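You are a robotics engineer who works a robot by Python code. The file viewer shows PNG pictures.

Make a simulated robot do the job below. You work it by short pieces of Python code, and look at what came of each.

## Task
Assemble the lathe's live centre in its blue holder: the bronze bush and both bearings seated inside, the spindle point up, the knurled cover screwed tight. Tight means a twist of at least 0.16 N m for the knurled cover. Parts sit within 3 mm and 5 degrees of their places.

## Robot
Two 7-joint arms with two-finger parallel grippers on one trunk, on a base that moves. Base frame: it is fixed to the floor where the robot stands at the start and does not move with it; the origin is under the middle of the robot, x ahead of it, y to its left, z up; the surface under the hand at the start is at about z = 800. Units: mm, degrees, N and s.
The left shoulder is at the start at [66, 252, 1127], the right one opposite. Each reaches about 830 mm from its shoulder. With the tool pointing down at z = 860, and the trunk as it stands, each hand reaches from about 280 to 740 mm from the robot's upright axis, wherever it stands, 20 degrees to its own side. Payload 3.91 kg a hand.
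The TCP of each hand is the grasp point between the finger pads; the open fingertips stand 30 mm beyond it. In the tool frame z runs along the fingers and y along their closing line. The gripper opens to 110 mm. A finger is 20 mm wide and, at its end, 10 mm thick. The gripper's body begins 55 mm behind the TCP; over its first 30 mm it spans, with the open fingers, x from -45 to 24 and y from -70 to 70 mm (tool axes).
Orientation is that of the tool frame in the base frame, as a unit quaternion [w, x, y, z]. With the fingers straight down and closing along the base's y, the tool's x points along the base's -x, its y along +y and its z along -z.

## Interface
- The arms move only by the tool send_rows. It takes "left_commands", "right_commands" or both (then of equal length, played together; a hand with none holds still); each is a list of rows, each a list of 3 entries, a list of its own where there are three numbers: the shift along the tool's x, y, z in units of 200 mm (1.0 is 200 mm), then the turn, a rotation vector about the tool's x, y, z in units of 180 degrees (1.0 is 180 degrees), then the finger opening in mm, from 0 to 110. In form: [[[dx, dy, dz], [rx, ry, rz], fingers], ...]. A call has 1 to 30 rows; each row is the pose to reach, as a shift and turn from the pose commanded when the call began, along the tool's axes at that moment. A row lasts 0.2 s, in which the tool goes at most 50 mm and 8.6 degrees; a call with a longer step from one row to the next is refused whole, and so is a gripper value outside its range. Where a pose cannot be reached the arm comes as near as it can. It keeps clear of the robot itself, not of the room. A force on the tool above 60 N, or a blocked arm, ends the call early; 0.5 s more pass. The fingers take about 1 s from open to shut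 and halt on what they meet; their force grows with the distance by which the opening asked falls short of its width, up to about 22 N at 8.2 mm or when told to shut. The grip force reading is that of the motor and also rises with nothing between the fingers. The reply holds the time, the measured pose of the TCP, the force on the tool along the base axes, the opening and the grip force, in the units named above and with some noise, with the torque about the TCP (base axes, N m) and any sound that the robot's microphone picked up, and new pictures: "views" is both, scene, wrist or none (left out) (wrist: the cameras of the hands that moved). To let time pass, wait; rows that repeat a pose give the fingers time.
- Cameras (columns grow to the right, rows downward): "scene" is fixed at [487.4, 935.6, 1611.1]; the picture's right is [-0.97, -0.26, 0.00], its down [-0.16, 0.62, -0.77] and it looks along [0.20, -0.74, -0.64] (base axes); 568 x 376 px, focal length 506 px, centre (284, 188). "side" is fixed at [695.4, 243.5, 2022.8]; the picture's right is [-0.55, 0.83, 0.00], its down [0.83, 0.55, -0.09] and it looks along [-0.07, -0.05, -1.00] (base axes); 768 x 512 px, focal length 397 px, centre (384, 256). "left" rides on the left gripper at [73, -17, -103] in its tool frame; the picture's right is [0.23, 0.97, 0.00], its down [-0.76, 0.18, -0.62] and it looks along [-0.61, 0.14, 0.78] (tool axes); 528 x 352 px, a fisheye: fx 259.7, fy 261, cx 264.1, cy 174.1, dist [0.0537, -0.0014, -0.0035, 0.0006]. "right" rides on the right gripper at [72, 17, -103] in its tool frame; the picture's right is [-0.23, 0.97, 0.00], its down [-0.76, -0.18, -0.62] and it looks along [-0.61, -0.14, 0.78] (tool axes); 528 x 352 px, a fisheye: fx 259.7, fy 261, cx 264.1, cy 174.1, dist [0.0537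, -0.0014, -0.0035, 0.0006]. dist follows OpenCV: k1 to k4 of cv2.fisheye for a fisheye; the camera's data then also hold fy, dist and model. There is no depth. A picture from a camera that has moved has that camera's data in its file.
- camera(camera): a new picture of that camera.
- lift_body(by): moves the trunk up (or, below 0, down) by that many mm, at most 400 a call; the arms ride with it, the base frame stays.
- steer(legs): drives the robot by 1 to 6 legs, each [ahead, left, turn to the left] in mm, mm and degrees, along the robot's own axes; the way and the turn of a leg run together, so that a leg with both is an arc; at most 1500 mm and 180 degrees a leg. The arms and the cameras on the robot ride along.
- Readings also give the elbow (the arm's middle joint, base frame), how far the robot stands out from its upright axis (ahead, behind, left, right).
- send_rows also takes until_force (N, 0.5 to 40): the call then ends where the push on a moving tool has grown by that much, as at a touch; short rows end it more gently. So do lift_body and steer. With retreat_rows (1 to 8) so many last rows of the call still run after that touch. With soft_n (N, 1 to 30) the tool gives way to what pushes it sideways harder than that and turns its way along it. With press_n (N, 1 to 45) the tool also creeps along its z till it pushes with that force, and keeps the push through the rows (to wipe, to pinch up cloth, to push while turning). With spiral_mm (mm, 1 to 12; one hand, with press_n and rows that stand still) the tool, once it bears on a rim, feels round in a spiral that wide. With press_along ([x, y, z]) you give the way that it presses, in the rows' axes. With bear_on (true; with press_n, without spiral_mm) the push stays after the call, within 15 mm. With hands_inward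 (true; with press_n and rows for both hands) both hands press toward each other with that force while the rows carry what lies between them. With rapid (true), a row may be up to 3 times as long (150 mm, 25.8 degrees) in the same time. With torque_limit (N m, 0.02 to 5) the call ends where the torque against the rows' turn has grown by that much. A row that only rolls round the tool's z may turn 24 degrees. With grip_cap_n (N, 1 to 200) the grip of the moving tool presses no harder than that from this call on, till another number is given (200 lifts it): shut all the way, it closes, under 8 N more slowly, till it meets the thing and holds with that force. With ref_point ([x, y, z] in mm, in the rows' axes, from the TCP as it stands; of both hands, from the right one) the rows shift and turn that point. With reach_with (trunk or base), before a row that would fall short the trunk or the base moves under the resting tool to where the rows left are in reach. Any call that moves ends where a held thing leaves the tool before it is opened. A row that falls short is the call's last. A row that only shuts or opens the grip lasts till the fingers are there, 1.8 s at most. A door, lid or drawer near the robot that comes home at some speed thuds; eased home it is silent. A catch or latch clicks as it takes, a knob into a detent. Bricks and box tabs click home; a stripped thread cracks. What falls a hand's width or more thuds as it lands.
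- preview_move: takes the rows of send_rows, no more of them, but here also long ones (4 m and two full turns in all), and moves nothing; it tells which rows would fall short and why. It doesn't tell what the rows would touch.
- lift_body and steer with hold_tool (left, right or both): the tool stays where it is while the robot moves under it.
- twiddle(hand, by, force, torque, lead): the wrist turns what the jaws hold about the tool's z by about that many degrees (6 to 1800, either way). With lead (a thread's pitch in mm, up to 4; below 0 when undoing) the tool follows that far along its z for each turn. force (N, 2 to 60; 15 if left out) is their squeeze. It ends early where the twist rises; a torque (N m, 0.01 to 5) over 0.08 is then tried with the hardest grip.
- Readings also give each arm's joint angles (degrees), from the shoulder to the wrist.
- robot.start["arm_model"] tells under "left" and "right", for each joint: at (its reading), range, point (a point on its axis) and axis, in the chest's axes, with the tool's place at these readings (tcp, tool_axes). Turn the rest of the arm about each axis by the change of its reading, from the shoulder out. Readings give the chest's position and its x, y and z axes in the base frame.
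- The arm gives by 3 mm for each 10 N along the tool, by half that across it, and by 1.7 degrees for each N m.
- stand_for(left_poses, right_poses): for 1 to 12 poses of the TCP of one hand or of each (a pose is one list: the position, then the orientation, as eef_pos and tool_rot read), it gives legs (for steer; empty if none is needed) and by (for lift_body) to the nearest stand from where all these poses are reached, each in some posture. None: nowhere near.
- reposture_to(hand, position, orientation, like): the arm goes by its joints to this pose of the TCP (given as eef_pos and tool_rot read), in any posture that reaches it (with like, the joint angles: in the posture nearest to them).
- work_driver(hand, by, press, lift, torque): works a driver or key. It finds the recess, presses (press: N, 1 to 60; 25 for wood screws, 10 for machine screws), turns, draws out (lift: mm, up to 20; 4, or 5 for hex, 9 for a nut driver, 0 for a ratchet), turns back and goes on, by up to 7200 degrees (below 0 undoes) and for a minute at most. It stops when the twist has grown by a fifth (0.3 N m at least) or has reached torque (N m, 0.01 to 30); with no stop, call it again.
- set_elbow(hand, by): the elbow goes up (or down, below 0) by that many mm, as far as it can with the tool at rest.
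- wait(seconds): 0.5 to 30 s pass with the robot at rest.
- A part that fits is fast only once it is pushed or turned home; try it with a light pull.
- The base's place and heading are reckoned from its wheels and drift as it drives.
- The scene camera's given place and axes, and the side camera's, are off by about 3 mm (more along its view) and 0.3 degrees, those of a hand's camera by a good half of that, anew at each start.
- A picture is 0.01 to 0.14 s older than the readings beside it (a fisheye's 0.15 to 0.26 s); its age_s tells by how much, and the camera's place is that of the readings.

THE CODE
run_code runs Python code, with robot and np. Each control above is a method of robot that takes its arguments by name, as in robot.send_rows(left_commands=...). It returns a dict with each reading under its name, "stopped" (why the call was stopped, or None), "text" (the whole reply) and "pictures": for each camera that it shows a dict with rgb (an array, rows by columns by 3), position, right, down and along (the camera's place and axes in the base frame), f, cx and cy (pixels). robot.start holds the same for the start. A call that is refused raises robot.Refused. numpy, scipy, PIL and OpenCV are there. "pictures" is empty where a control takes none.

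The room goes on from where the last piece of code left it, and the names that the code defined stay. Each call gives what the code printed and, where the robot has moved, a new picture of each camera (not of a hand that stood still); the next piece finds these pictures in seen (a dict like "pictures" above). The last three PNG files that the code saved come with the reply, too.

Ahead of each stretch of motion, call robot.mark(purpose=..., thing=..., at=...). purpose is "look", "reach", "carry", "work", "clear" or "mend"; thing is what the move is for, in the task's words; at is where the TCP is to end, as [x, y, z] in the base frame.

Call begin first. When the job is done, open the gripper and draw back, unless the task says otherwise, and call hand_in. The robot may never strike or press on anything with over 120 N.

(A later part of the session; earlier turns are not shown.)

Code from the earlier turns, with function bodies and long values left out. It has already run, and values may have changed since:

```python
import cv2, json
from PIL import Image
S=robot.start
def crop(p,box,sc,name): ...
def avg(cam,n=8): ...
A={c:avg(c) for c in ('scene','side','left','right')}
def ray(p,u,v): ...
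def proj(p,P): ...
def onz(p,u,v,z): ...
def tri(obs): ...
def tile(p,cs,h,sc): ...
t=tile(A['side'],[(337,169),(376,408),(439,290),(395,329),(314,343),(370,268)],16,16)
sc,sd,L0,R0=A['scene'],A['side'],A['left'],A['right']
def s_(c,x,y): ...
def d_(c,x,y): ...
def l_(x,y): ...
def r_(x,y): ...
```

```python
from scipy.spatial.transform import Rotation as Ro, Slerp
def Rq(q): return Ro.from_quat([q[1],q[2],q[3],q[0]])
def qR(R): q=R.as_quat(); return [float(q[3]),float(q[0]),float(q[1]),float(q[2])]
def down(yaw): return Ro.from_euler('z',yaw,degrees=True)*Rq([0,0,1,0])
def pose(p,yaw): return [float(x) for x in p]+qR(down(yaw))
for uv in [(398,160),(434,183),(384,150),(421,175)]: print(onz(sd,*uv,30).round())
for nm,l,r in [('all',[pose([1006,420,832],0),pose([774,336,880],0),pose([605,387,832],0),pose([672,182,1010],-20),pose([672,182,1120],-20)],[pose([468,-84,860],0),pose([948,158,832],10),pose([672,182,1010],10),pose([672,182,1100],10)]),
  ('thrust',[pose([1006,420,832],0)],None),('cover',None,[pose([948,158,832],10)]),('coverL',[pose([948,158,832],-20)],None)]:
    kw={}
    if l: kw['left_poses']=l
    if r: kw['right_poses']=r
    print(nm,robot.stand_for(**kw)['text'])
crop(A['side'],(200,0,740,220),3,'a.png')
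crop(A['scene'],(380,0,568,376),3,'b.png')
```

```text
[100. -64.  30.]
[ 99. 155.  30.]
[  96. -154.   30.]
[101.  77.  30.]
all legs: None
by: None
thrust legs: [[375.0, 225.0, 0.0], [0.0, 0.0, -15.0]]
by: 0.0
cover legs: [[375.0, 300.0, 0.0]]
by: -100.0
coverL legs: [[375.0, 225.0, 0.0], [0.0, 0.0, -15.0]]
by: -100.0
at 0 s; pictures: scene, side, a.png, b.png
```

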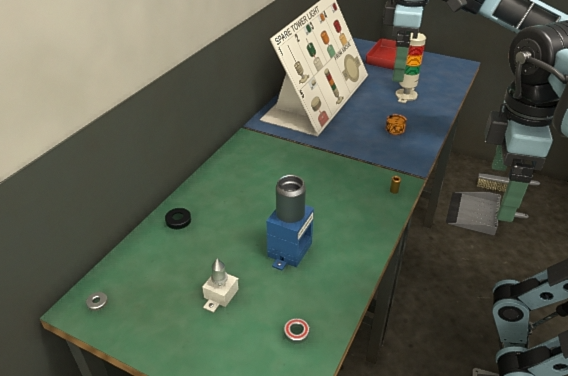

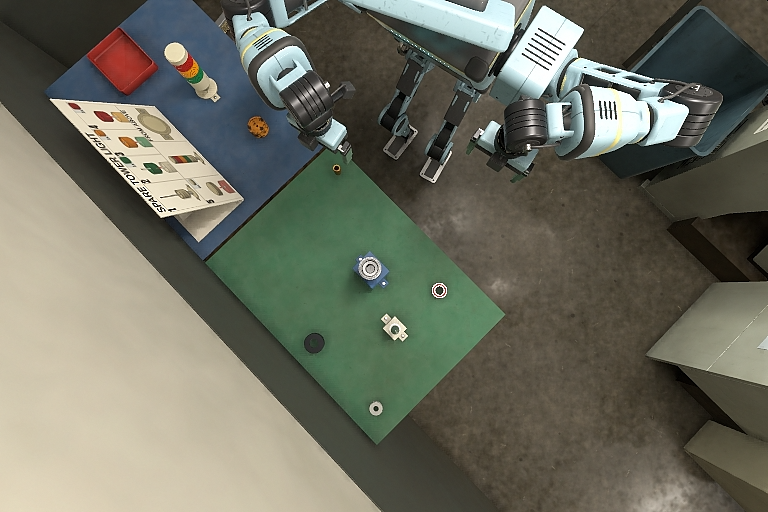

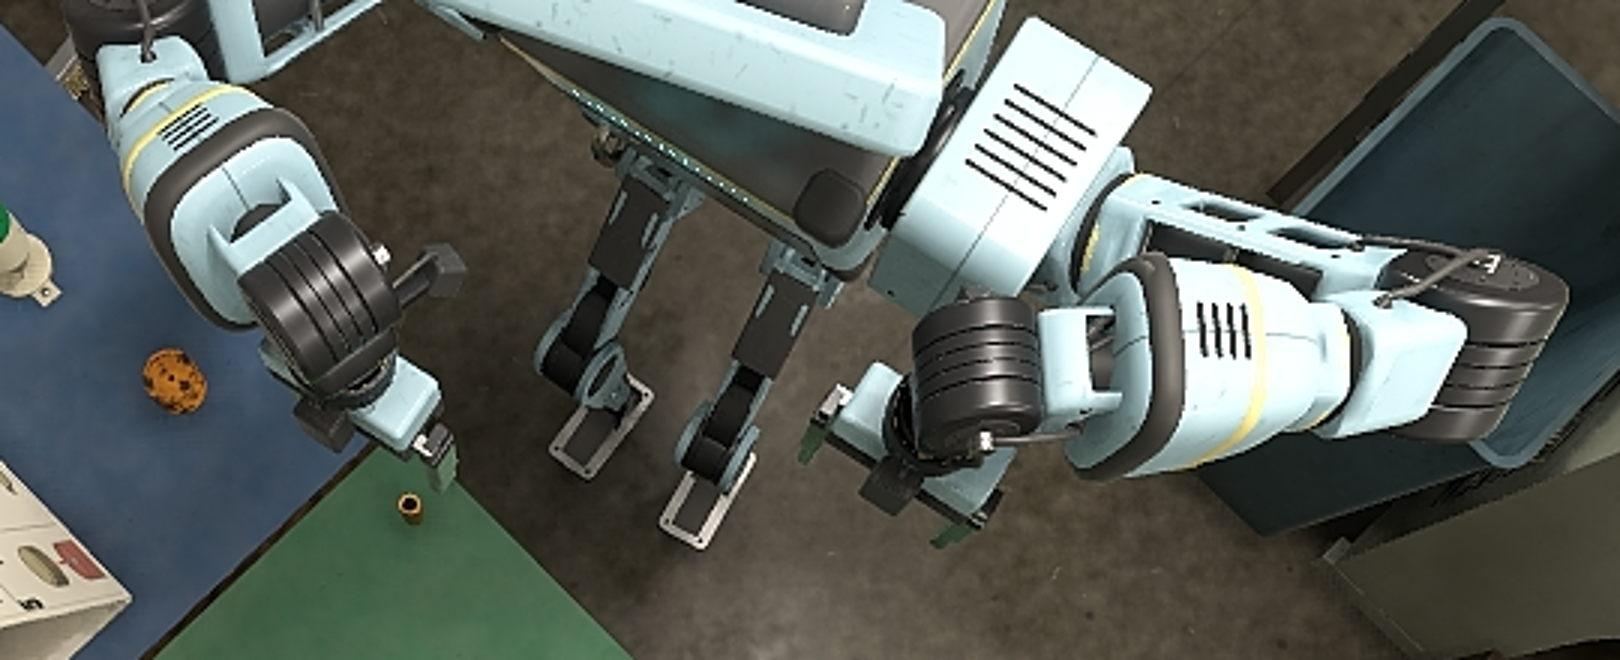

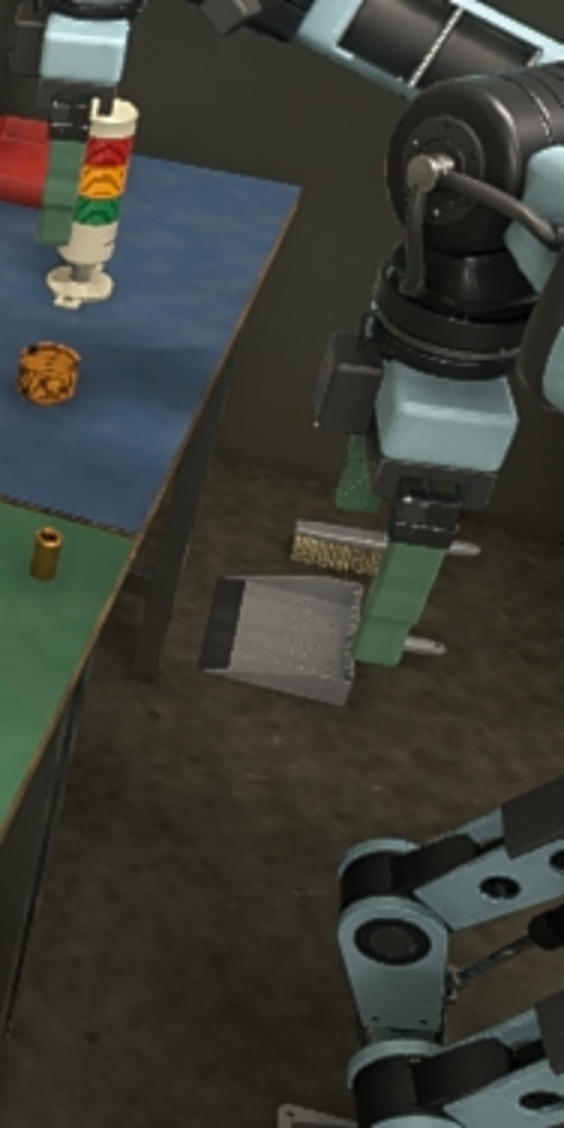

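```python
from scipy.optimize import least_squares
AM=S['arm_model']
def rodr(a,t):
    K=np.array([[0,-a[2],a[1]],[a[2],0,-a[0]],[-a[1],a[0],0]]); return np.eye(3)+np.sin(t)*K+(1-np.cos(t))*K@K
def fk(h,q,full=False):
    m=AM[h]; R=np.eye(3); t=np.zeros(3); pts=[];axs=[]
    for i in range(7):
        a=np.array(m['axis'][i]); a=a/np.linalg.norm(a); p=np.array(m['point'][i])
        pts.append(R@p+t); axs.append(R@a)
        Ri=rodr(a,np.radians(q[i]-m['at'][i])); t=t+R@(p-Ri@p); R=R@Ri
    P=R@np.array(m['tcp'])+t; T=R@np.array(m['tool_axes']).T
    return (P,T,np.array(pts),np.array(axs)) if full else (P,T)
C0=np.array(S['chest position']); CA0=np.array(S['chest axes']).T
for h in ('left','right'):
    P,T=fk(h,S[h+'_joint angles']); print(C0+CA0@P,(CA0@T).round(2))
def chest(x,y,hd,dz=0):
    Rz=Ro.from_euler('z',hd,degrees=True).as_matrix(); return Rz@C0+[x,y,dz],Rz@CA0
def ik(h,P,R,ch,q0,it=80):
    c,Ca=ch; Pt=Ca.T@(np.array(P)-c); Rt=Ca.T@R.as_matrix(); rg=np.array(AM[h]['range']); q=np.array(q0,float)
    for i in range(it):
        p,T,pts,axs=fk(h,q,True)
        e=np.r_[(Pt-p)/300,Ro.from_matrix(Rt@T.T).as_rotvec()]
        if np.linalg.norm(e)<1e-3: break
        J=np.vstack([np.cross(axs,p-pts).T/300,axs.T])
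        dq=J.T@np.linalg.solve(J@J.T+.003*np.eye(6),e)
        lock=((q<=rg[:,0]+2.01)&(dq<0))|((q>=rg[:,1]-2.01)&(dq>0))
        if lock.any():
            J[:,lock]=0; dq=J.T@np.linalg.solve(J@J.T+.003*np.eye(6),e)
        dq*=min(1,.3/np.abs(dq).max())
        q=np.clip(q+np.degrees(dq),rg[:,0]+2,rg[:,1]-2)
    return q,np.linalg.norm(e[:3])*300,np.degrees(np.linalg.norm(e[3:])),c+Ca@pts[3]
T={'left':[([1006,420,832],0),([774,336,880],0),([605,387,832],0),([948,158,832],-20),([672,182,1010],-30),([672,182,1130],-30)],'right':[([468,-84,860],0),([948,158,832],10),([672,182,1010],10),([672,182,1100],10)]}
for st in [(0,0,0,0),(300,225,-10,0),(350,225,-10,0),(300,225,-10,-80),(330,200,0,0)]:
    print(st)
    for h in T:
        for P,y in T[h]:
            q,e,a,el=ik(h,P,down(y),chest(*st),S[h+'_joint angles']); print('  ',h,P,q.round(),round(e),round(a),el.round())
```

```text
[ 318.13830779  293.5671484  1158.62130213] [[-1. -0.  0.]
 [-0.  1.  0.]
 [-0.  0. -1.]]
[ 496.1653187   -45.07646835 1177.99046382] [[-1. -0.  0.]
 [-0.  1. -0.]
 [-0. -0. -1.]]
(0, 0, 0, 0)
   left [1006, 420, 832] [-64. 145.  75.  47.  90. -51.  16.] 266 28 [ 355.  420. 1111.]
   left [774, 336, 880] [-64. 145.  83.  52.  93. -72.  17.] 88 10 [ 355.  419. 1115.]
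   left [605, 387, 832] [-50. 142.  43.  68. 118. -59.  17.] 0 0 [ 338.  442. 1167.]
   left [948, 158, 832] [-64. 145.  79.  60.  97. -51.   3.] 265 28 [ 355.  419. 1114.]
   left [672, 182, 1010] [-62. 145. 101.  71.  86. -95.  15.] 84 11 [ 351.  419. 1176.]
   left [672, 182, 1130] [-41. 145.  84.  67. 104. -94.  14.] 96 14 [ 347.  419. 1194.]
   right [468, -84, 860] [ 106.   27.  -89.  104. -101.   88. -103.] 0 0 [ 370. -376. 1067.]
   right [948, 158, 832] [ 107.  -20.  -92.   10.  -92.   62. -160.] 283 19 [ 381. -154. 1073.]
   right [672, 182, 1010] [ 124.  -21.  -87.   10.  -89.   89. -148.] 101 9 [ 370. -119. 1161.]
   right [672, 182, 1100] [ 133.  -21.  -84.   10.  -87.   95. -148.] 109 11 [ 365. -124. 1205.]
(300, 225, -10, 0)
   left [1006, 420, 832] [-64. 145.  73.  61.  98. -71.  35.] 20 2 [ 722.  577. 1110.]
   left [774, 336, 880] [-36. 145.  47. 116.  99. -57.  80.] 0 0 [ 700.  587. 1234.]
   left [605, 387, 832] [-38. 145.  33. 142.  71. -49. 113.] 23 3 [ 702.  591. 1223.]
   left [948, 158, 832] [-64. 145.  78.  92.  87. -63.  48.] 131 14 [ 722.  577. 1113.]
   left [672, 182, 1010] [-46. 145.  86. 123. 103. -82.  78.] 80 13 [ 722.  577. 1139.]
   left [672, 182, 1130] [-33. 145.  94. 115. 117. -87.  73.] 74 15 [ 648.  590. 1322.]
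   right [468, -84, 860] [  88.   74.  -84.  142. -105.   85. -122.] 68 8 [ 373. -359. 1071.]
   right [948, 158, 832] [ 107.  -15.  -89.   21.  -98.   81. -162.] 50 5 [ 637.   60. 1073.]
   right [672, 182, 1010] [ 121.   10.  -80.  110.  -84.   99. -100.] 0 0 [ 643. -121. 1151.]
   right [672, 182, 1100] [ 129.    9.  -73.  104.  -74.  105. -101.] 0 0 [ 637. -112. 1202.]
(350, 225, -10, 0)
   left [1006, 420, 832] [-56. 145.  58.  70. 106. -65.  40.] 0 0 [ 771.  580. 1142.]
   left [774, 336, 880] [-34. 145.  45. 126.  95. -55.  90.] 0 0 [ 745.  588. 1246.]
   left [605, 387, 832] [-48. 145.  41. 142.  70. -56. 116.] 54 6 [ 765.  586. 1175.]
   left [948, 158, 832] [-64. 145.  78.  97.  86. -65.  53.] 115 13 [ 772.  577. 1113.]
   left [672, 182, 1010] [-42. 145.  84. 130. 104. -78.  87.] 85 15 [ 772.  577. 1152.]
   left [672, 182, 1130] [-31. 145.  96. 121. 120. -85.  81.] 75 18 [ 686.  592. 1335.]
   right [468, -84, 860] [  82.   81.  -84.  142. -106.   79. -128.] 99 11 [ 383. -365. 1082.]
   right [948, 158, 832] [ 106.   -7.  -89.   43.  -99.   83. -149.] 0 0 [ 699.  -19. 1063.]
   right [672, 182, 1010] [121.  10. -80. 119. -81.  98. -91.] 0 0 [ 692. -123. 1154.]
   right [672, 182, 1100] [130.   9. -71. 113. -70. 104. -92.] 0 0 [ 685. -115. 1207.]
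(300, 225, -10, -80)
   left [1006, 420, 832] [-64. 145.  88.  59.  90. -86.  34.] 19 3 [ 723.  576. 1040.]
   left [774, 336, 880] [-24. 145.  46. 117. 112. -61.  74.] 0 0 [ 671.  592. 1209.]
   left [605, 387, 832] [-23. 141.  39. 142.  98. -54.  95.] 39 5 [ 663.  614. 1203.]
   left [948, 158, 832] [-64. 145.  87.  92.  85. -73.  49.] 159 23 [ 723.  577. 1046.]
   left [672, 182, 1010] [-37. 145.  92. 119. 113. -85.  74.] 71 13 [ 661.  588. 1227.]
   left [672, 182, 1130] [-25. 145.  96. 106. 125. -92.  69.] 81 18 [ 622.  594. 1268.]
   right [468, -84, 860] [  90.   72.  -59.  142.  -83.  101. -121.] 80 10 [ 383. -359. 1003.]
   right [948, 158, 832] [ 114.  -18.  -86.   20.  -96.   88. -163.] 49 5 [ 642.   59. 1036.]
   right [672, 182, 1010] [ 128.    9.  -74.  105.  -75.  104. -101.] 0 0 [ 638. -113. 1116.]
   right [672, 182, 1100] [ 137.    6.  -68.   95.  -68.  111. -104.] 0 0 [ 626.  -97. 1167.]
(330, 200, 0, 0)
   left [1006, 420, 832] [-64. 145.  76.  73.  93. -69.  38.] 59 7 [ 685.  620. 1112.]
   left [774, 336, 880] [-56. 145.  72. 114.  89. -75.  78.] 0 0 [ 684.  620. 1151.]
   left [605, 387, 832] [-44. 145.  43. 142.  71. -56. 106.] 17 2 [ 673.  627. 1195.]
   left [948, 158, 832] [-64. 145.  79. 101.  84. -60.  47.] 174 18 [ 685.  619. 1113.]
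   left [672, 182, 1010] [-41. 145.  82. 126. 104. -75.  77.] 112 20 [ 683.  619. 1160.]
   left [672, 182, 1130] [-33. 145.  97. 118. 116. -84.  72.] 103 23 [ 606.  619. 1327.]
   right [468, -84, 860] [  81.   86.  -89.  142. -107.   72. -123.] 118 13 [ 439. -381. 1095.]
   right [948, 158, 832] [ 106.    5.  -88.   53. -100.   84. -142.] 0 0 [ 723.  -50. 1061.]
   right [672, 182, 1010] [121.  17. -80. 121. -81.  98. -85.] 0 0 [ 722. -119. 1152.]
   right [672, 182, 1100] [130.  15. -72. 115. -70. 104. -86.] 0 0 [ 715. -112. 1205.]
at 0 s; pictures: none, as the robot has not moved
```

```python
H=[672,182]
def sf(l=None,r=None):
    kw={}
    if l: kw['left_poses']=l
    if r: kw['right_poses']=r
    return robot.stand_for(**kw)['text'].replace('\n',' ')
for y in (0,30,60):
    print(y,'right all',sf(r=[pose([1006,420,832],y),pose([774,336,880],y),pose([605,387,832],y),pose([948,158,832],y),pose(H+[1010],y),pose(H+[1120],y)]))
print('both',sf(l=[pose([1006,420,832],0),pose(H+[1010],-30)],r=[pose([774,336,880],30),pose([605,387,832],30),pose([948,158,832],10),pose(H+[1010],30),pose(H+[1120],30)]))
TR=[[1006,420,832],[774,336,880],[605,387,832],[948,158,832],H+[1010],H+[1120]]
n=np.array([0.9845,-0.1754]); tt=np.array([0.1754,0.9845]); e0=n@[421,-159]
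res=[]
for dist in (130,170,210):
  for s in (350,425,500,575,650):
    for hd in (-25,-10,5,20):
        x,y=n*(e0-dist)+tt*s
        out=[ik('right',P,down(20),chest(x,y,hd),S['right_joint angles'],40) for P in TR]
        res.append((round(sum(o[1] for o in out)),dist,round(x),round(y),hd,[int(o[0][3]) for o in out],[int(o[0][1]) for o in out]))
for r in sorted(res)[:20]: print(r)
for uv,z in [((505,55),1300),((350,0),1300),((480,85),1000),((385,30),1000)]: print(onz(sd,*uv,z).round())
```

```text
0 right all legs: [[225.0, 150.0, 0.0], [0.0, 0.0, 60.0]] by: -200.0
30 right all legs: [[225.0, 150.0, 0.0], [0.0, 0.0, 60.0]] by: -200.0
60 right all legs: [[225.0, 150.0, 0.0], [0.0, 0.0, 60.0]] by: -200.0
both legs: [[375.0, 300.0, 0.0], [0.0, 0.0, -15.0]] by: 0.0
(5, 130, 395, 437, -10, [22, 115, 135, 75, 142, 132], [-21, 21, 8, 28, 53, 48])
(5, 210, 316, 451, 5, [19, 114, 137, 70, 139, 130], [-4, 40, 29, 43, 73, 67])
(17, 170, 369, 518, -10, [28, 114, 141, 69, 135, 126], [-11, 33, 27, 32, 66, 61])
(19, 130, 408, 511, -10, [47, 122, 142, 77, 142, 132], [-2, 34, 22, 37, 70, 64])
(19, 170, 356, 444, 5, [45, 122, 141, 83, 142, 136], [5, 40, 24, 49, 73, 68])
(20, 170, 343, 371, 5, [19, 112, 128, 79, 142, 133], [-12, 27, 11, 39, 56, 51])
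(24, 210, 303, 378, 20, [41, 120, 137, 86, 142, 137], [15, 48, 30, 61, 79, 74])
(26, 210, 290, 304, 20, [4, 109, 123, 81, 142, 133], [-8, 35, 19, 50, 63, 57])
(27, 170, 330, 297, 20, [28, 115, 125, 92, 142, 138], [1, 34, 13, 54, 57, 55])
(29, 210, 330, 525, 5, [45, 121, 142, 75, 138, 129], [13, 53, 43, 52, 89, 82])
(31, 130, 382, 364, 5, [38, 118, 131, 91, 142, 139], [-5, 25, 5, 43, 51, 50])
(39, 210, 303, 378, 5, [23, 105, 125, 66, 136, 127], [-8, 27, 15, 34, 57, 52])
(44, 130, 382, 364, -10, [30, 104, 122, 70, 137, 128], [-21, 7, -4, 18, 36, 33])
(47, 170, 382, 592, -10, [42, 119, 142, 73, 131, 123], [2, 45, 43, 40, 79, 74])
(52, 130, 369, 290, 20, [49, 120, 127, 101, 142, 142], [8, 31, 7, 57, 49, 50])
(54, 210, 343, 599, -10, [37, 110, 141, 67, 124, 115], [0, 42, 46, 38, 74, 69])
(56, 130, 422, 585, -25, [37, 113, 142, 67, 127, 118], [-15, 27, 29, 22, 59, 55])
(56, 210, 316, 451, 20, [61, 129, 142, 88, 142, 138], [30, 62, 41, 70, 100, 96])
(57, 210, 330, 525, -10, [26, 106, 135, 62, 127, 118], [-10, 31, 29, 29, 62, 58])
(58, 170, 343, 371, 20, [58, 126, 139, 96, 142, 142], [20, 47, 24, 65, 75, 71])
[ 195.  189. 1300.]
[ 266. -120. 1300.]
[  96.  156. 1000.]
[ 107. -143. 1000.]
at 0 s; pictures: scene, side
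```

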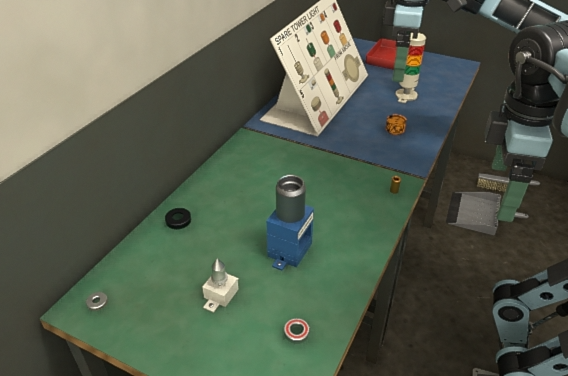

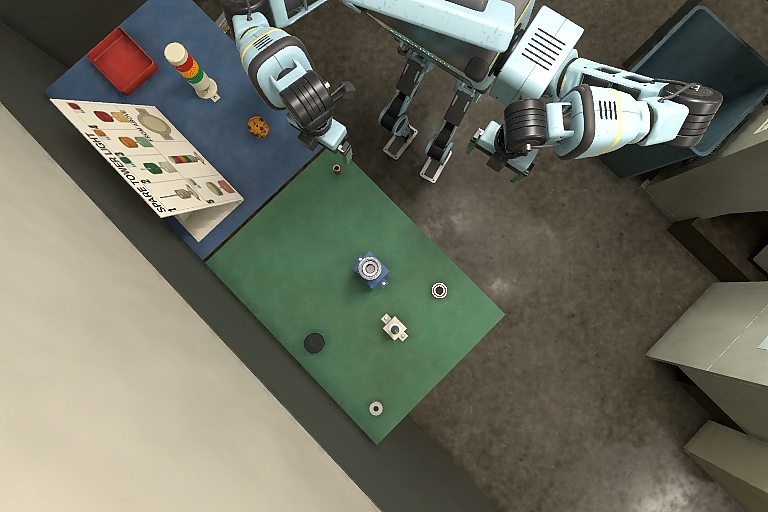

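```python
def overlay(p,box,sc_,curves,name=None,gamma=1.0):
    a=p['rgb']
    if gamma!=1: a=(255*(a/255.)**gamma).astype(np.uint8)
    im=np.array(Image.fromarray(a).crop(box).resize(((box[2]-box[0])*sc_,(box[3]-box[1])*sc_),Image.BICUBIC))
    cols=[(255,0,0),(0,255,255),(255,255,0),(255,0,255),(0,0,255),(255,255,255)]
    for i,c in enumerate(curves):
        for u,v in proj(p,c): cv2.circle(im,(int(round((u-box[0])*sc_-.5)),int(round((v-box[1])*sc_-.5))),2 if len(c)<12 else 1,cols[i%6],-1)
    if name: Image.fromarray(im).save(name)
    return im
def circ(c,r,n=60,a0=0,a1=360):
    a=np.radians(np.linspace(a0,a1,n,endpoint=False)); return np.array(c)+r*np.c_[np.cos(a),np.sin(a),0*a]
Rt=Rq(S['right_tool_rot']);Pt=np.array(S['right_eef_pos'])
tips=[Pt+Rt.apply([[x,y,30] for x in(-10,0,10)]) for y in(-54.9,54.9)]
a=overlay(R0,(130,115,210,195),9,tips,gamma=.7);b=overlay(R0,(335,70,415,150),9,tips,gamma=.7)
Image.fromarray(np.hstack([a,b])).save('a.png')
print(Rt.inv().apply(R0['position']-Pt),Rt.inv().apply([R0['right'],R0['down'],R0['along']]))
for st in [(315,470,5,0),(320,470,5,0),(315,500,5,0),(335,480,0,0),(335,510,0,0),(300,460,10,0),(335,480,0,-40)]:
    out=[ik('right',P,down(0),chest(*st),S['right_joint angles'],80) for P in TR]
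    print(st,[round(o[1]) for o in out],[int(o[0][3]) for o in out]); 
for o in out: print(o[0].round(),o[3].round())
```

```text
[  71.39425701   17.3        -102.94299426] [[-2.27200746e-01  9.73900000e-01 -1.45599254e-04]
 [-7.62046877e-01 -1.77900000e-01 -6.22677153e-01]
 [-6.06436186e-01 -1.41400000e-01  7.82514436e-01]]
(315, 470, 5, 0) [0, 0, 0, 0, 0, 0] [13, 115, 139, 69, 138, 129]
(320, 470, 5, 0) [0, 0, 0, 0, 0, 0] [24, 116, 140, 71, 139, 130]
(315, 500, 5, 0) [0, 0, 2, 0, 0, 0] [29, 117, 142, 68, 137, 128]
(335, 480, 0, 0) [1, 0, 0, 0, 0, 0] [10, 115, 139, 68, 138, 129]
(335, 510, 0, 0) [0, 0, 2, 0, 0, 0] [28, 117, 142, 67, 137, 127]
(300, 460, 10, 0) [0, 0, 0, 0, 0, 0] [25, 116, 140, 71, 139, 130]
(335, 480, 0, -40) [0, 0, 0, 0, 0, 0] [24, 116, 141, 71, 135, 124]
[ 111.   -6.  -86.   25.  -97.   86. -150.] [ 727.  291. 1049.]
[ 110.   39.  -84.  116.  -95.   94. -103.] [ 677.   43. 1054.]
[ 106.   29.  -95.  142. -105.   91.  -67.] [ 699.   93. 1023.]
[ 107.   41.  -83.   71.  -98.   87. -150.] [ 667.   32. 1040.]
[ 119.   71.  -66.  136.  -71.  107. -112.] [ 535.  -77. 1102.]
[ 148.   66.  -79.  124.  -56.  113. -113.] [ 540.  -62. 1174.]
at 0 s; pictures: a.png
```

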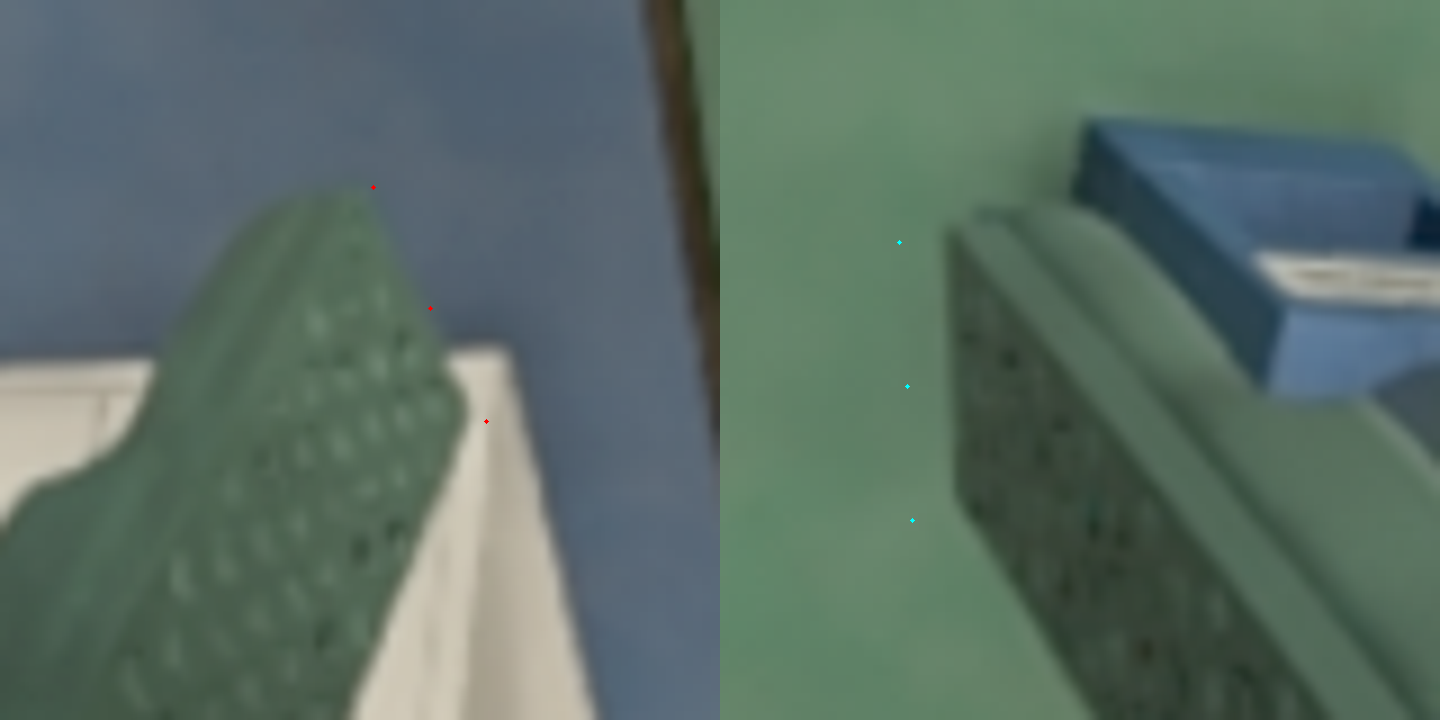

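```python
ST=dict(S); LOG=[]
def upd(r,show=True):
    global ST
    ST=r; LOG.append({k:v for k,v in r.items() if k!='pictures'})
    if show:
        print('\n'.join(l for l in r['text'].split('\n') if not l.startswith(('left_','chest','stands','trunk'))))
    return r
def cur(): return np.array(ST['right_eef_pos'],float),Rq(ST['right_tool_rot'])
GRIP=110
def path(wps,step=42,blend=40,nmin=3):
    W=[np.array(w,float) for w in wps]; pts=[W[0]]
    for i in range(1,len(W)-1):
        a,b=W[i-1]-W[i],W[i+1]-W[i]; la,lb=np.linalg.norm(a),np.linalg.norm(b)
        p0=W[i]+a/la*min(blend,la*(.5)); p2=W[i]+b/lb*min(blend,lb*.5)
        pts+=[(1-t)**2*p0+2*t*(1-t)*W[i]+t*t*p2 for t in np.linspace(0,1,12)]
    pts=np.array(pts+[W[-1]]); s=np.r_[0,np.cumsum(np.linalg.norm(np.diff(pts,axis=0),axis=1))]
    n=nmin
    while True:
        w=np.minimum(1,np.minimum(np.arange(n)+.7,n-np.arange(n)-.3)/3); 
        if s[-1]*w.max()/w.sum()<=step: break
        n+=1
    f=np.cumsum(w)/w.sum()
    return np.c_[[np.interp(f*s[-1],s,pts[:,k]) for k in range(3)]].T,f
def mkrows(wps,R1=None,grip=None,step=42,blend=40,nmin=3,rspan=(0,1),gspan=(0,.6)):
    P0,Rc=cur(); R1=Rc if R1 is None else R1
    rv=(Rc.inv()*R1).as_rotvec(degrees=True)
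    while True:
        pts,f=path([P0]+list(wps),step,blend,nmin)
        fr=np.clip((f-rspan[0])/(rspan[1]-rspan[0]),0,1)
        if np.diff(np.r_[0,fr]).max()*np.linalg.norm(rv)<8.3: break
        nmin=len(f)+1
    g1=GRIP if grip is None else grip
    return [[(Rc.inv().apply(p-P0)/200).tolist(),(rv*a/180).tolist(),float(g1 if b>=gspan[0] else GRIP)] for p,a,b in zip(pts,fr,f)]
def go(wps,R1=None,grip=None,step=42,blend=40,nmin=3,rspan=(0,1),gspan=(0,.6),check=True,**kw):
    global GRIP
    rows=mkrows(wps,R1,grip,step,blend,nmin,rspan,gspan)
    if check:
        t=robot.preview_move(right_commands=rows); print('preview:',t['text'][:400])
        if check=='only': return t
    r=robot.send_rows(right_commands=rows,**kw); GRIP=rows[-1][2]
    return upd(r)
def grip(w,**kw):
    global GRIP
    r=robot.send_rows(right_commands=[[[0,0,0],[0,0,0],w]],**kw); GRIP=w; return upd(r)
def shot(n=6):
    p=avg('right',n); p['P'],p['R']=cur(); p['w']=ST['right_gripper_width']; return p
R0['P'],R0['R']=cur(); R0['w']=110
B=onz(R0,238.1,25.1,838); print(B)
tgt=[B[0],B[1],893]
t=go([[B[0],B[1],960],tgt],down(0),50,check='only'); print({k:v for k,v in t.items() if k!='pictures'})
```

```text
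[462.77386942 -80.53777165 838.        ]
preview: every row is in reach
{'stopped': None, 'text': 'every row is in reach', 'every row is in reach': ''}
at 0 s; pictures: scene, side
```

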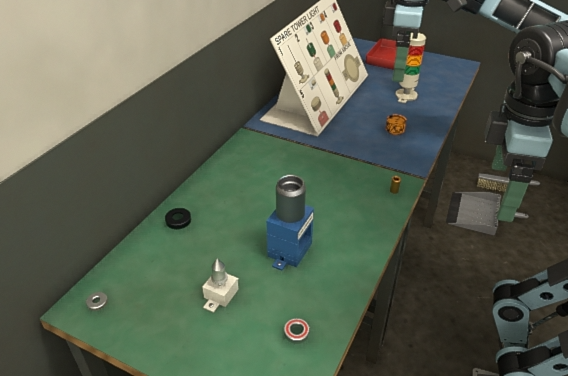

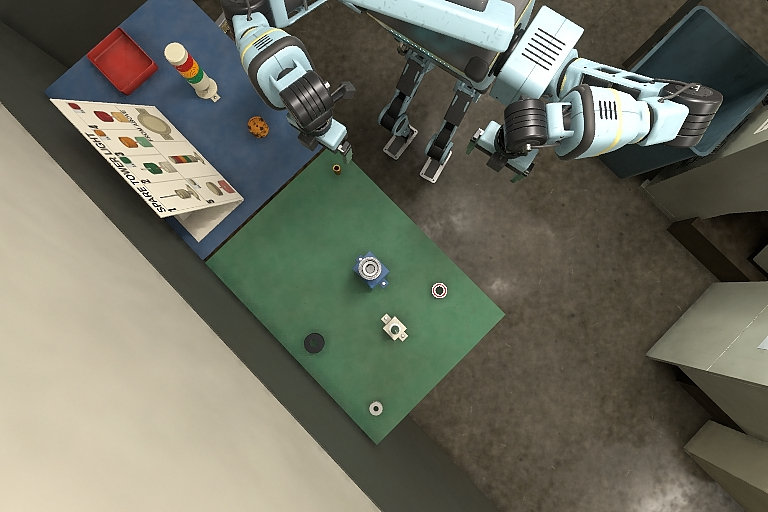

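```python
tgt=[465,-82,893]
robot.mark(purpose='reach',thing='bronze bush',at=tgt)
go([[465,-82,960],tgt],down(0),46,check=False)
B1=shot()
P,Rc=cur(); w=B1['w']/2
tips=[P+Rc.apply([[x,y,30] for x in(-10,0,10)]) for y in(-w,w)]
overlay(B1,(180,20,340,180),7,tips+[circ([465,-82,838],12),circ([465,-82,800],12)],'a.png',gamma=.7)
```

```text
time: 2.4
right_eef_pos: [465.9, -81.2, 893.7]
right_tool_rot: [0.001, 0.0, 1.0, 0.0]
right_ft_force: [-0.9, -0.3, 0.1]
right_ft_torque: [0.02, -0.04, 0.0]
right_gripper_width: 46.2
right_gripper_force: 0.0
right_joint angles: [117.5, 26.5, -97.4, 105.0, -92.1, 82.9, -101.3]
right_elbow: [377.1, -375.0, 1124.4]
right joints allow a turn about the tool's z of: [270.0, -70.0]
robot x, y, heading: [0.1, 2.5, -0.0]
at 3 s; pictures: scene, right, side, a.png
```

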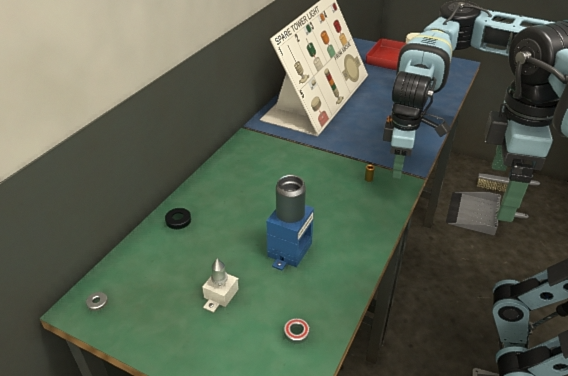

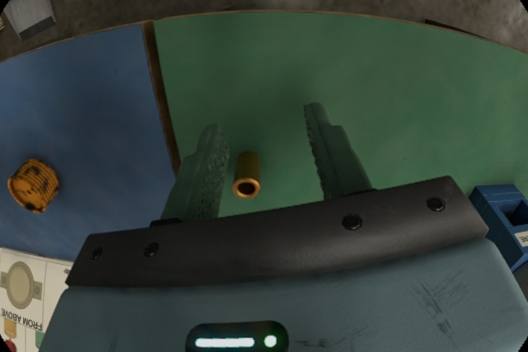

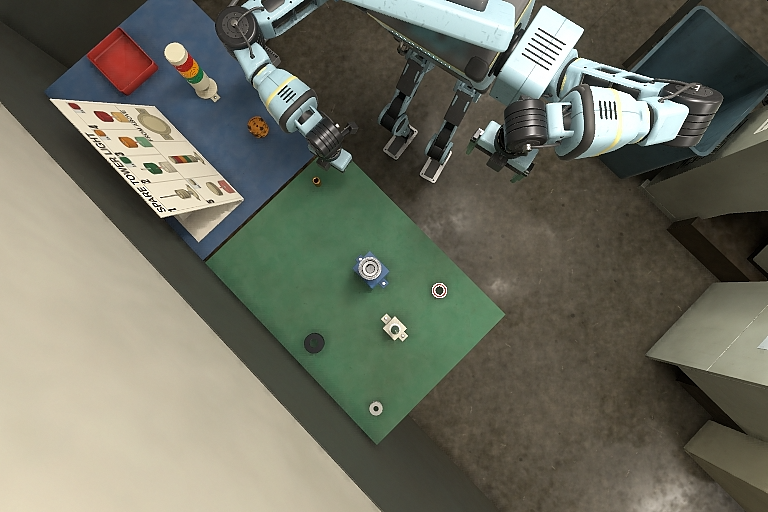

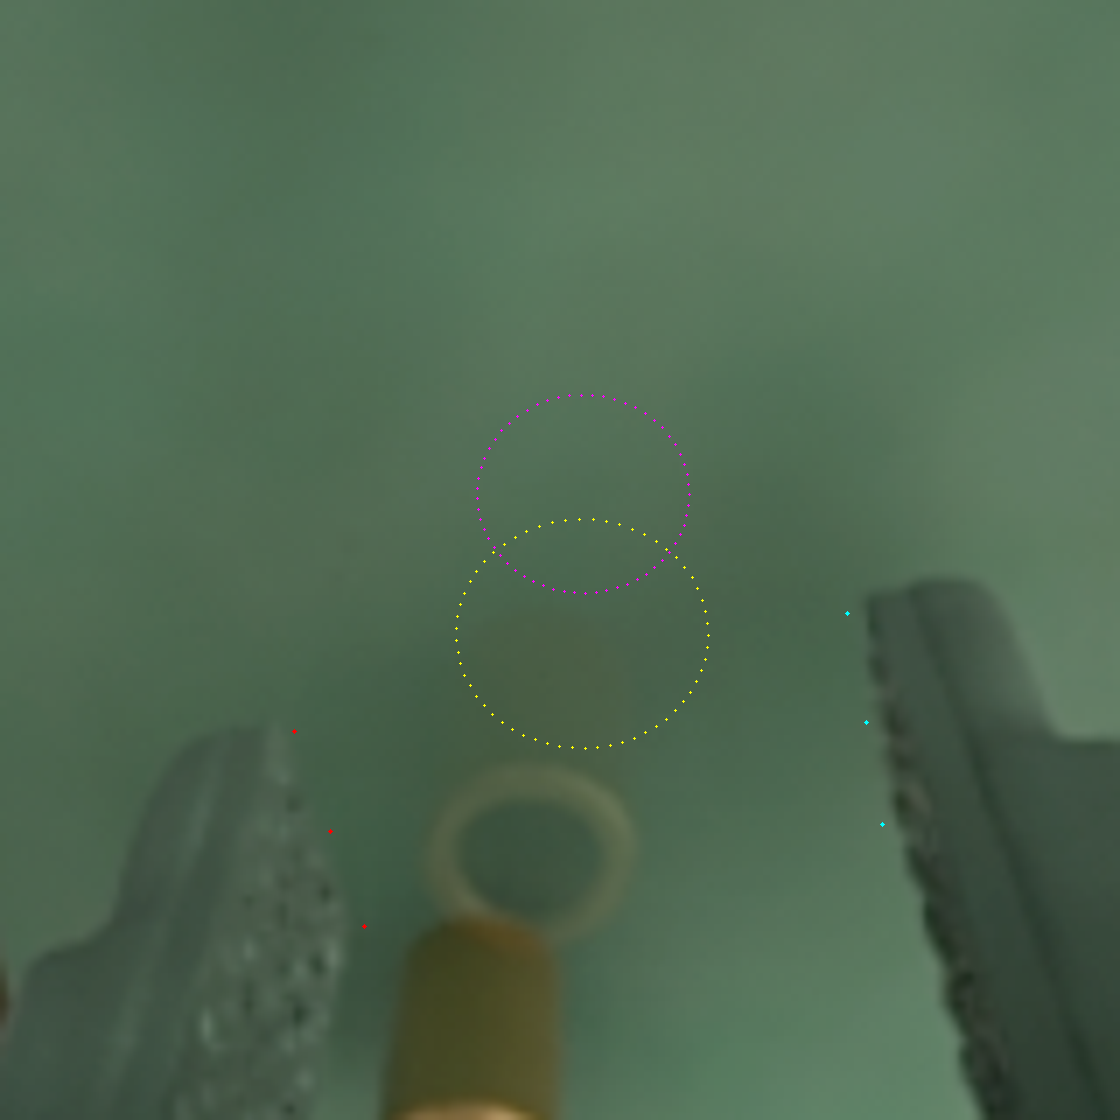

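```python
B2=shot(); sc2=avg('scene',4); sd2=avg('side',4)
print(np.abs(B2['rgb'].astype(int)-seen['right']['rgb'])[140:210,220:280].mean())
overlay(B2,(190,90,340,210),9,tips,'a.png',gamma=.7)
Image.fromarray(np.hstack([tile(sc2,[(370,172)],25,10)[0],tile(sd2,[(316,181)],25,10)[0]])).save('b.png')
```

```text
0.7906349206349207
at 3 s; pictures: a.png, b.png
```

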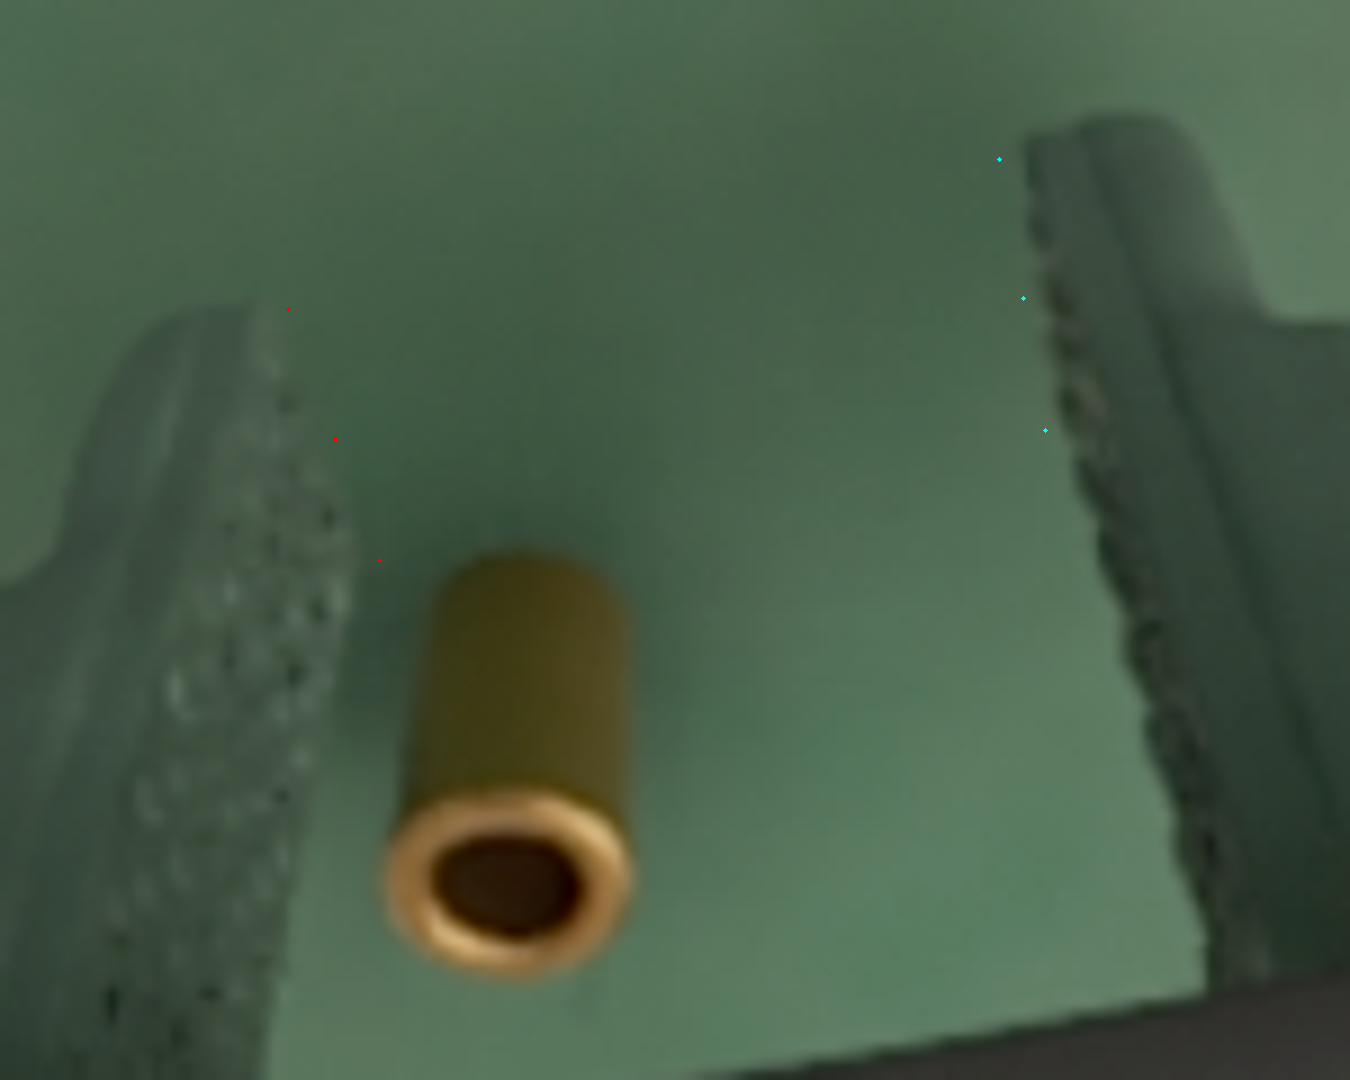

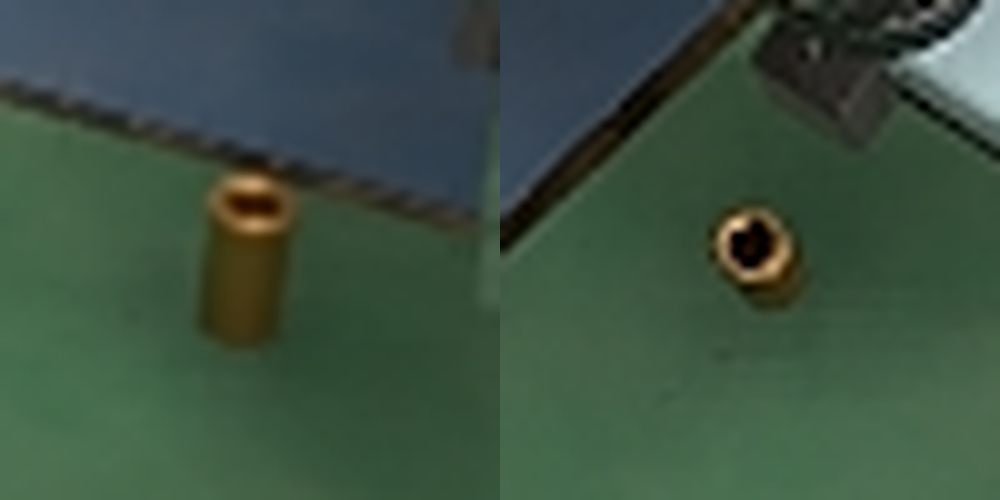

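```python
OBS={
 'bush0':[s_((396,184),252,198),d_((337,169),249,240),l_(115,165),(R0,238.1,25.1)],
 'bush1':[s_((370,172),254,203),(sd2,316-25+25.2,181-25+24.4),(B2,190+509/9,90+884/9)],
 'thrust':[s_((96,301),755,237),d_((376,408),768,266)],
 'ball':[s_((296,330),1257,238),d_((439,290),1289,264),l_(1172,598),r_(874,205)],
 'tip':[s_((220,275),225,578),d_((395,329),265,797),r_(828,762)],
 'cover':[s_((178,218),748,733),d_((314,343),773,771)],
 'housing':[s_((290,195),1255,640),d_((370,268),1277,775)],
 'c1':[s_((220,275),297,963),d_((395,329),450,760),r_(798,602)],
 'c3':[s_((220,275),440,785),d_((395,329),254,560),r_(695,597)],
 'screw':[(sc,255+24.3,165+99.0),(sd,280+519/5,140+717/5),l_(822,648)],
}
def camname(p):
    if p['f']==506: return 0
    if p.get('model')!='fisheye': return 1
    return 2 if p is L0 else 3
def adj(p,x):
    q=dict(p); M=np.array([p['right'],p['down'],p['along']]).T
    q['position']=p['position']+M@x[:3]; M2=M@Ro.from_rotvec(x[3:6],degrees=True).as_matrix()
    q['right'],q['down'],q['along']=M2.T; return q
def bundle(OBS):
    names=list(OBS); X0=np.array([tri(OBS[k])[0] for k in names])
    sig=np.array([[2,2,4,.2,.2,.2]]*2+[[1.2,1.2,2.4,.12,.12,.12]]*2)
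    def res(x):
        c=x[:24].reshape(4,6); X=x[24:].reshape(-1,3); r=[(c/sig).ravel()]
        for k,Xk in zip(names,X):
            for p,u,v in OBS[k]: r.append((proj(adj(p,c[camname(p)]),Xk)[0]-[u,v])/.35)
        return np.concatenate(r)
    o=least_squares(res,np.r_[np.zeros(24),X0.ravel()])
    print(o.x[:24].reshape(4,6).round(2),o.cost)
    X=dict(zip(names,o.x[24:].reshape(-1,3)))
    for k in X: print(k,X[k].round(1))
    return o.x[:24].reshape(4,6),X
CC,XX=bundle(OBS)
for z in (834,838,842): print(onz(B2,190+509/9,90+884/9,z), np.linalg.norm(onz(B2,190+386/9,90+884/9,z)-onz(B2,190+634/9,90+884/9,z)))
```

```text
[[ 1.06 -1.27 -0.45  0.13  0.28  0.13]
 [ 0.13  0.08 -1.9  -0.03  0.02  0.04]
 [ 1.   -0.74  0.67  0.04  0.1   0.08]
 [-0.34  0.87  2.59 -0.01 -0.04 -0.09]] 9.71090412728826
bush0 [465.1 -82.  836.5]
bush1 [ 531.8 -112.4  835.4]
thrust [1002.4  418.5  807.4]
ball [603.7 386.6 811.3]
tip [772.3 333.8 902.4]
cover [944.3 157.4 811.4]
housing [669.1 182.1 984.5]
c1 [752.7 364.1 831.5]
c3 [741.8 313.5 830.2]
screw [679.2 232.7 802.9]
[ 531.9177514  -112.20123436  834.        ] 23.31592983541756
[ 528.51118082 -111.03310591  838.        ] 22.74375977810669
[ 525.10461023 -109.86497746  842.        ] 22.171589720795804
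at 3 s; pictures: none, as the robot has not moved
```

```python
tgt=[531,-112,878]
robot.mark(purpose='reach',thing='bronze bush',at=tgt)
go([[528,-111,892],tgt],down(0),40,check=False,step=30)
B3=shot()
def tipsof(p): return [p['P']+p['R'].apply([[x,y,30] for x in(-10,0,10)]) for y in(-p['w']/2,p['w']/2)]
overlay(B3,(200,50,340,170),9,tipsof(B3)+[circ([531,-112,835],11.3),circ([531,-112,797],11.3)],'a.png',gamma=.7)
```

```text
time: 3.9
right_eef_pos: [531.7, -112.4, 877.8]
right_tool_rot: [0.0, 0.0, 1.0, 0.001]
right_ft_force: [-0.3, -0.3, 0.1]
right_ft_torque: [-0.01, 0.0, 0.01]
right_gripper_width: 40.0
right_gripper_force: 0.0
right_joint angles: [115.4, 26.6, -97.2, 91.3, -92.0, 81.9, -115.0]
right_elbow: [377.4, -376.5, 1110.7]
right joints allow a turn about the tool's z of: [290.0, -50.0]
robot x, y, heading: [0.1, 2.5, -0.0]
at 4 s; pictures: scene, right, side, a.png
```

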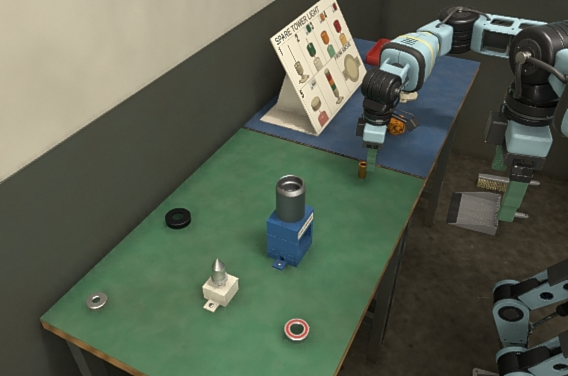

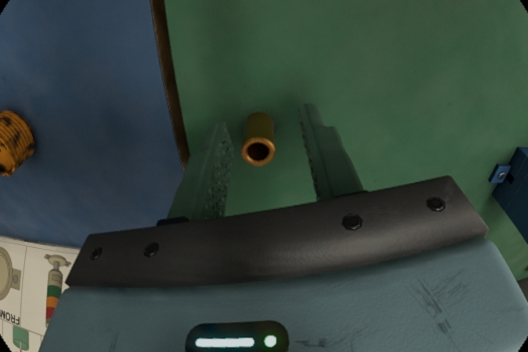

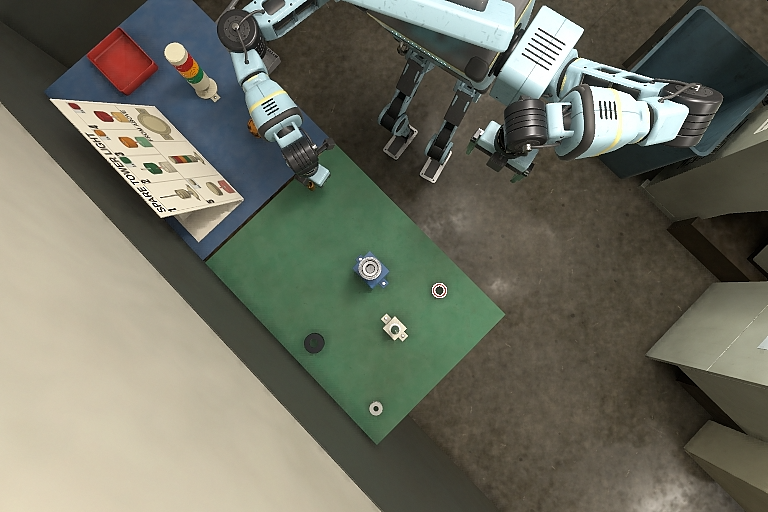

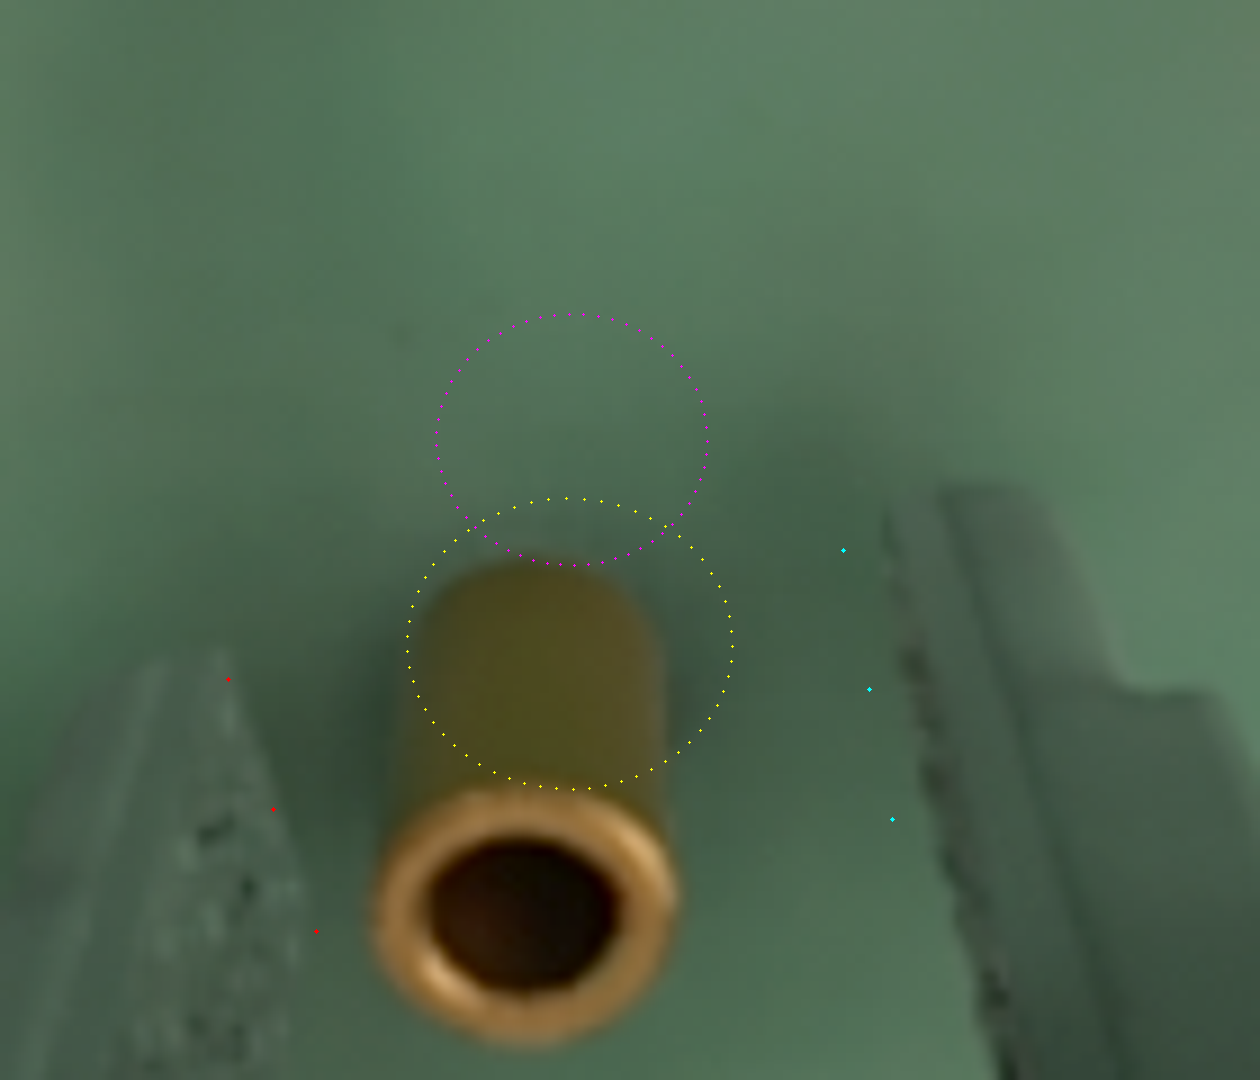

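```python
B3b=shot()
upd(robot.wait(seconds=0.6))
B4=shot()
ims=[overlay(p,(200,80,340,180),5,tipsof(p),gamma=.7) for p in (B3,B3b,B4)]
Image.fromarray(np.vstack(ims)).save('a.png')
for p in (B3,B3b,B4): print(p['position'],p['age_s'])
```

```text
time: 4.5
right_eef_pos: [531.5, -112.4, 877.8]
right_tool_rot: [0.0, 0.0, 1.0, 0.001]
right_ft_force: [-0.2, -0.4, -0.1]
right_mean force: [-0.17, -0.23, 0.03]
right_ft_torque: [-0.02, -0.01, -0.04]
right_gripper_width: 40.0
right_gripper_force: 0.0
right_joint angles: [115.4, 26.6, -97.3, 91.4, -92.1, 81.9, -114.9]
right_elbow: [376.7, -373.1, 1111.3]
robot x, y, heading: [0.1, 2.5, -0.0]
[458.8 -94.4 981.1] 0.158
[458.8 -94.4 981.1] 0.158
[458.5 -94.3 981. ] 0.158
at 5 s; pictures: scene, side, a.png
```

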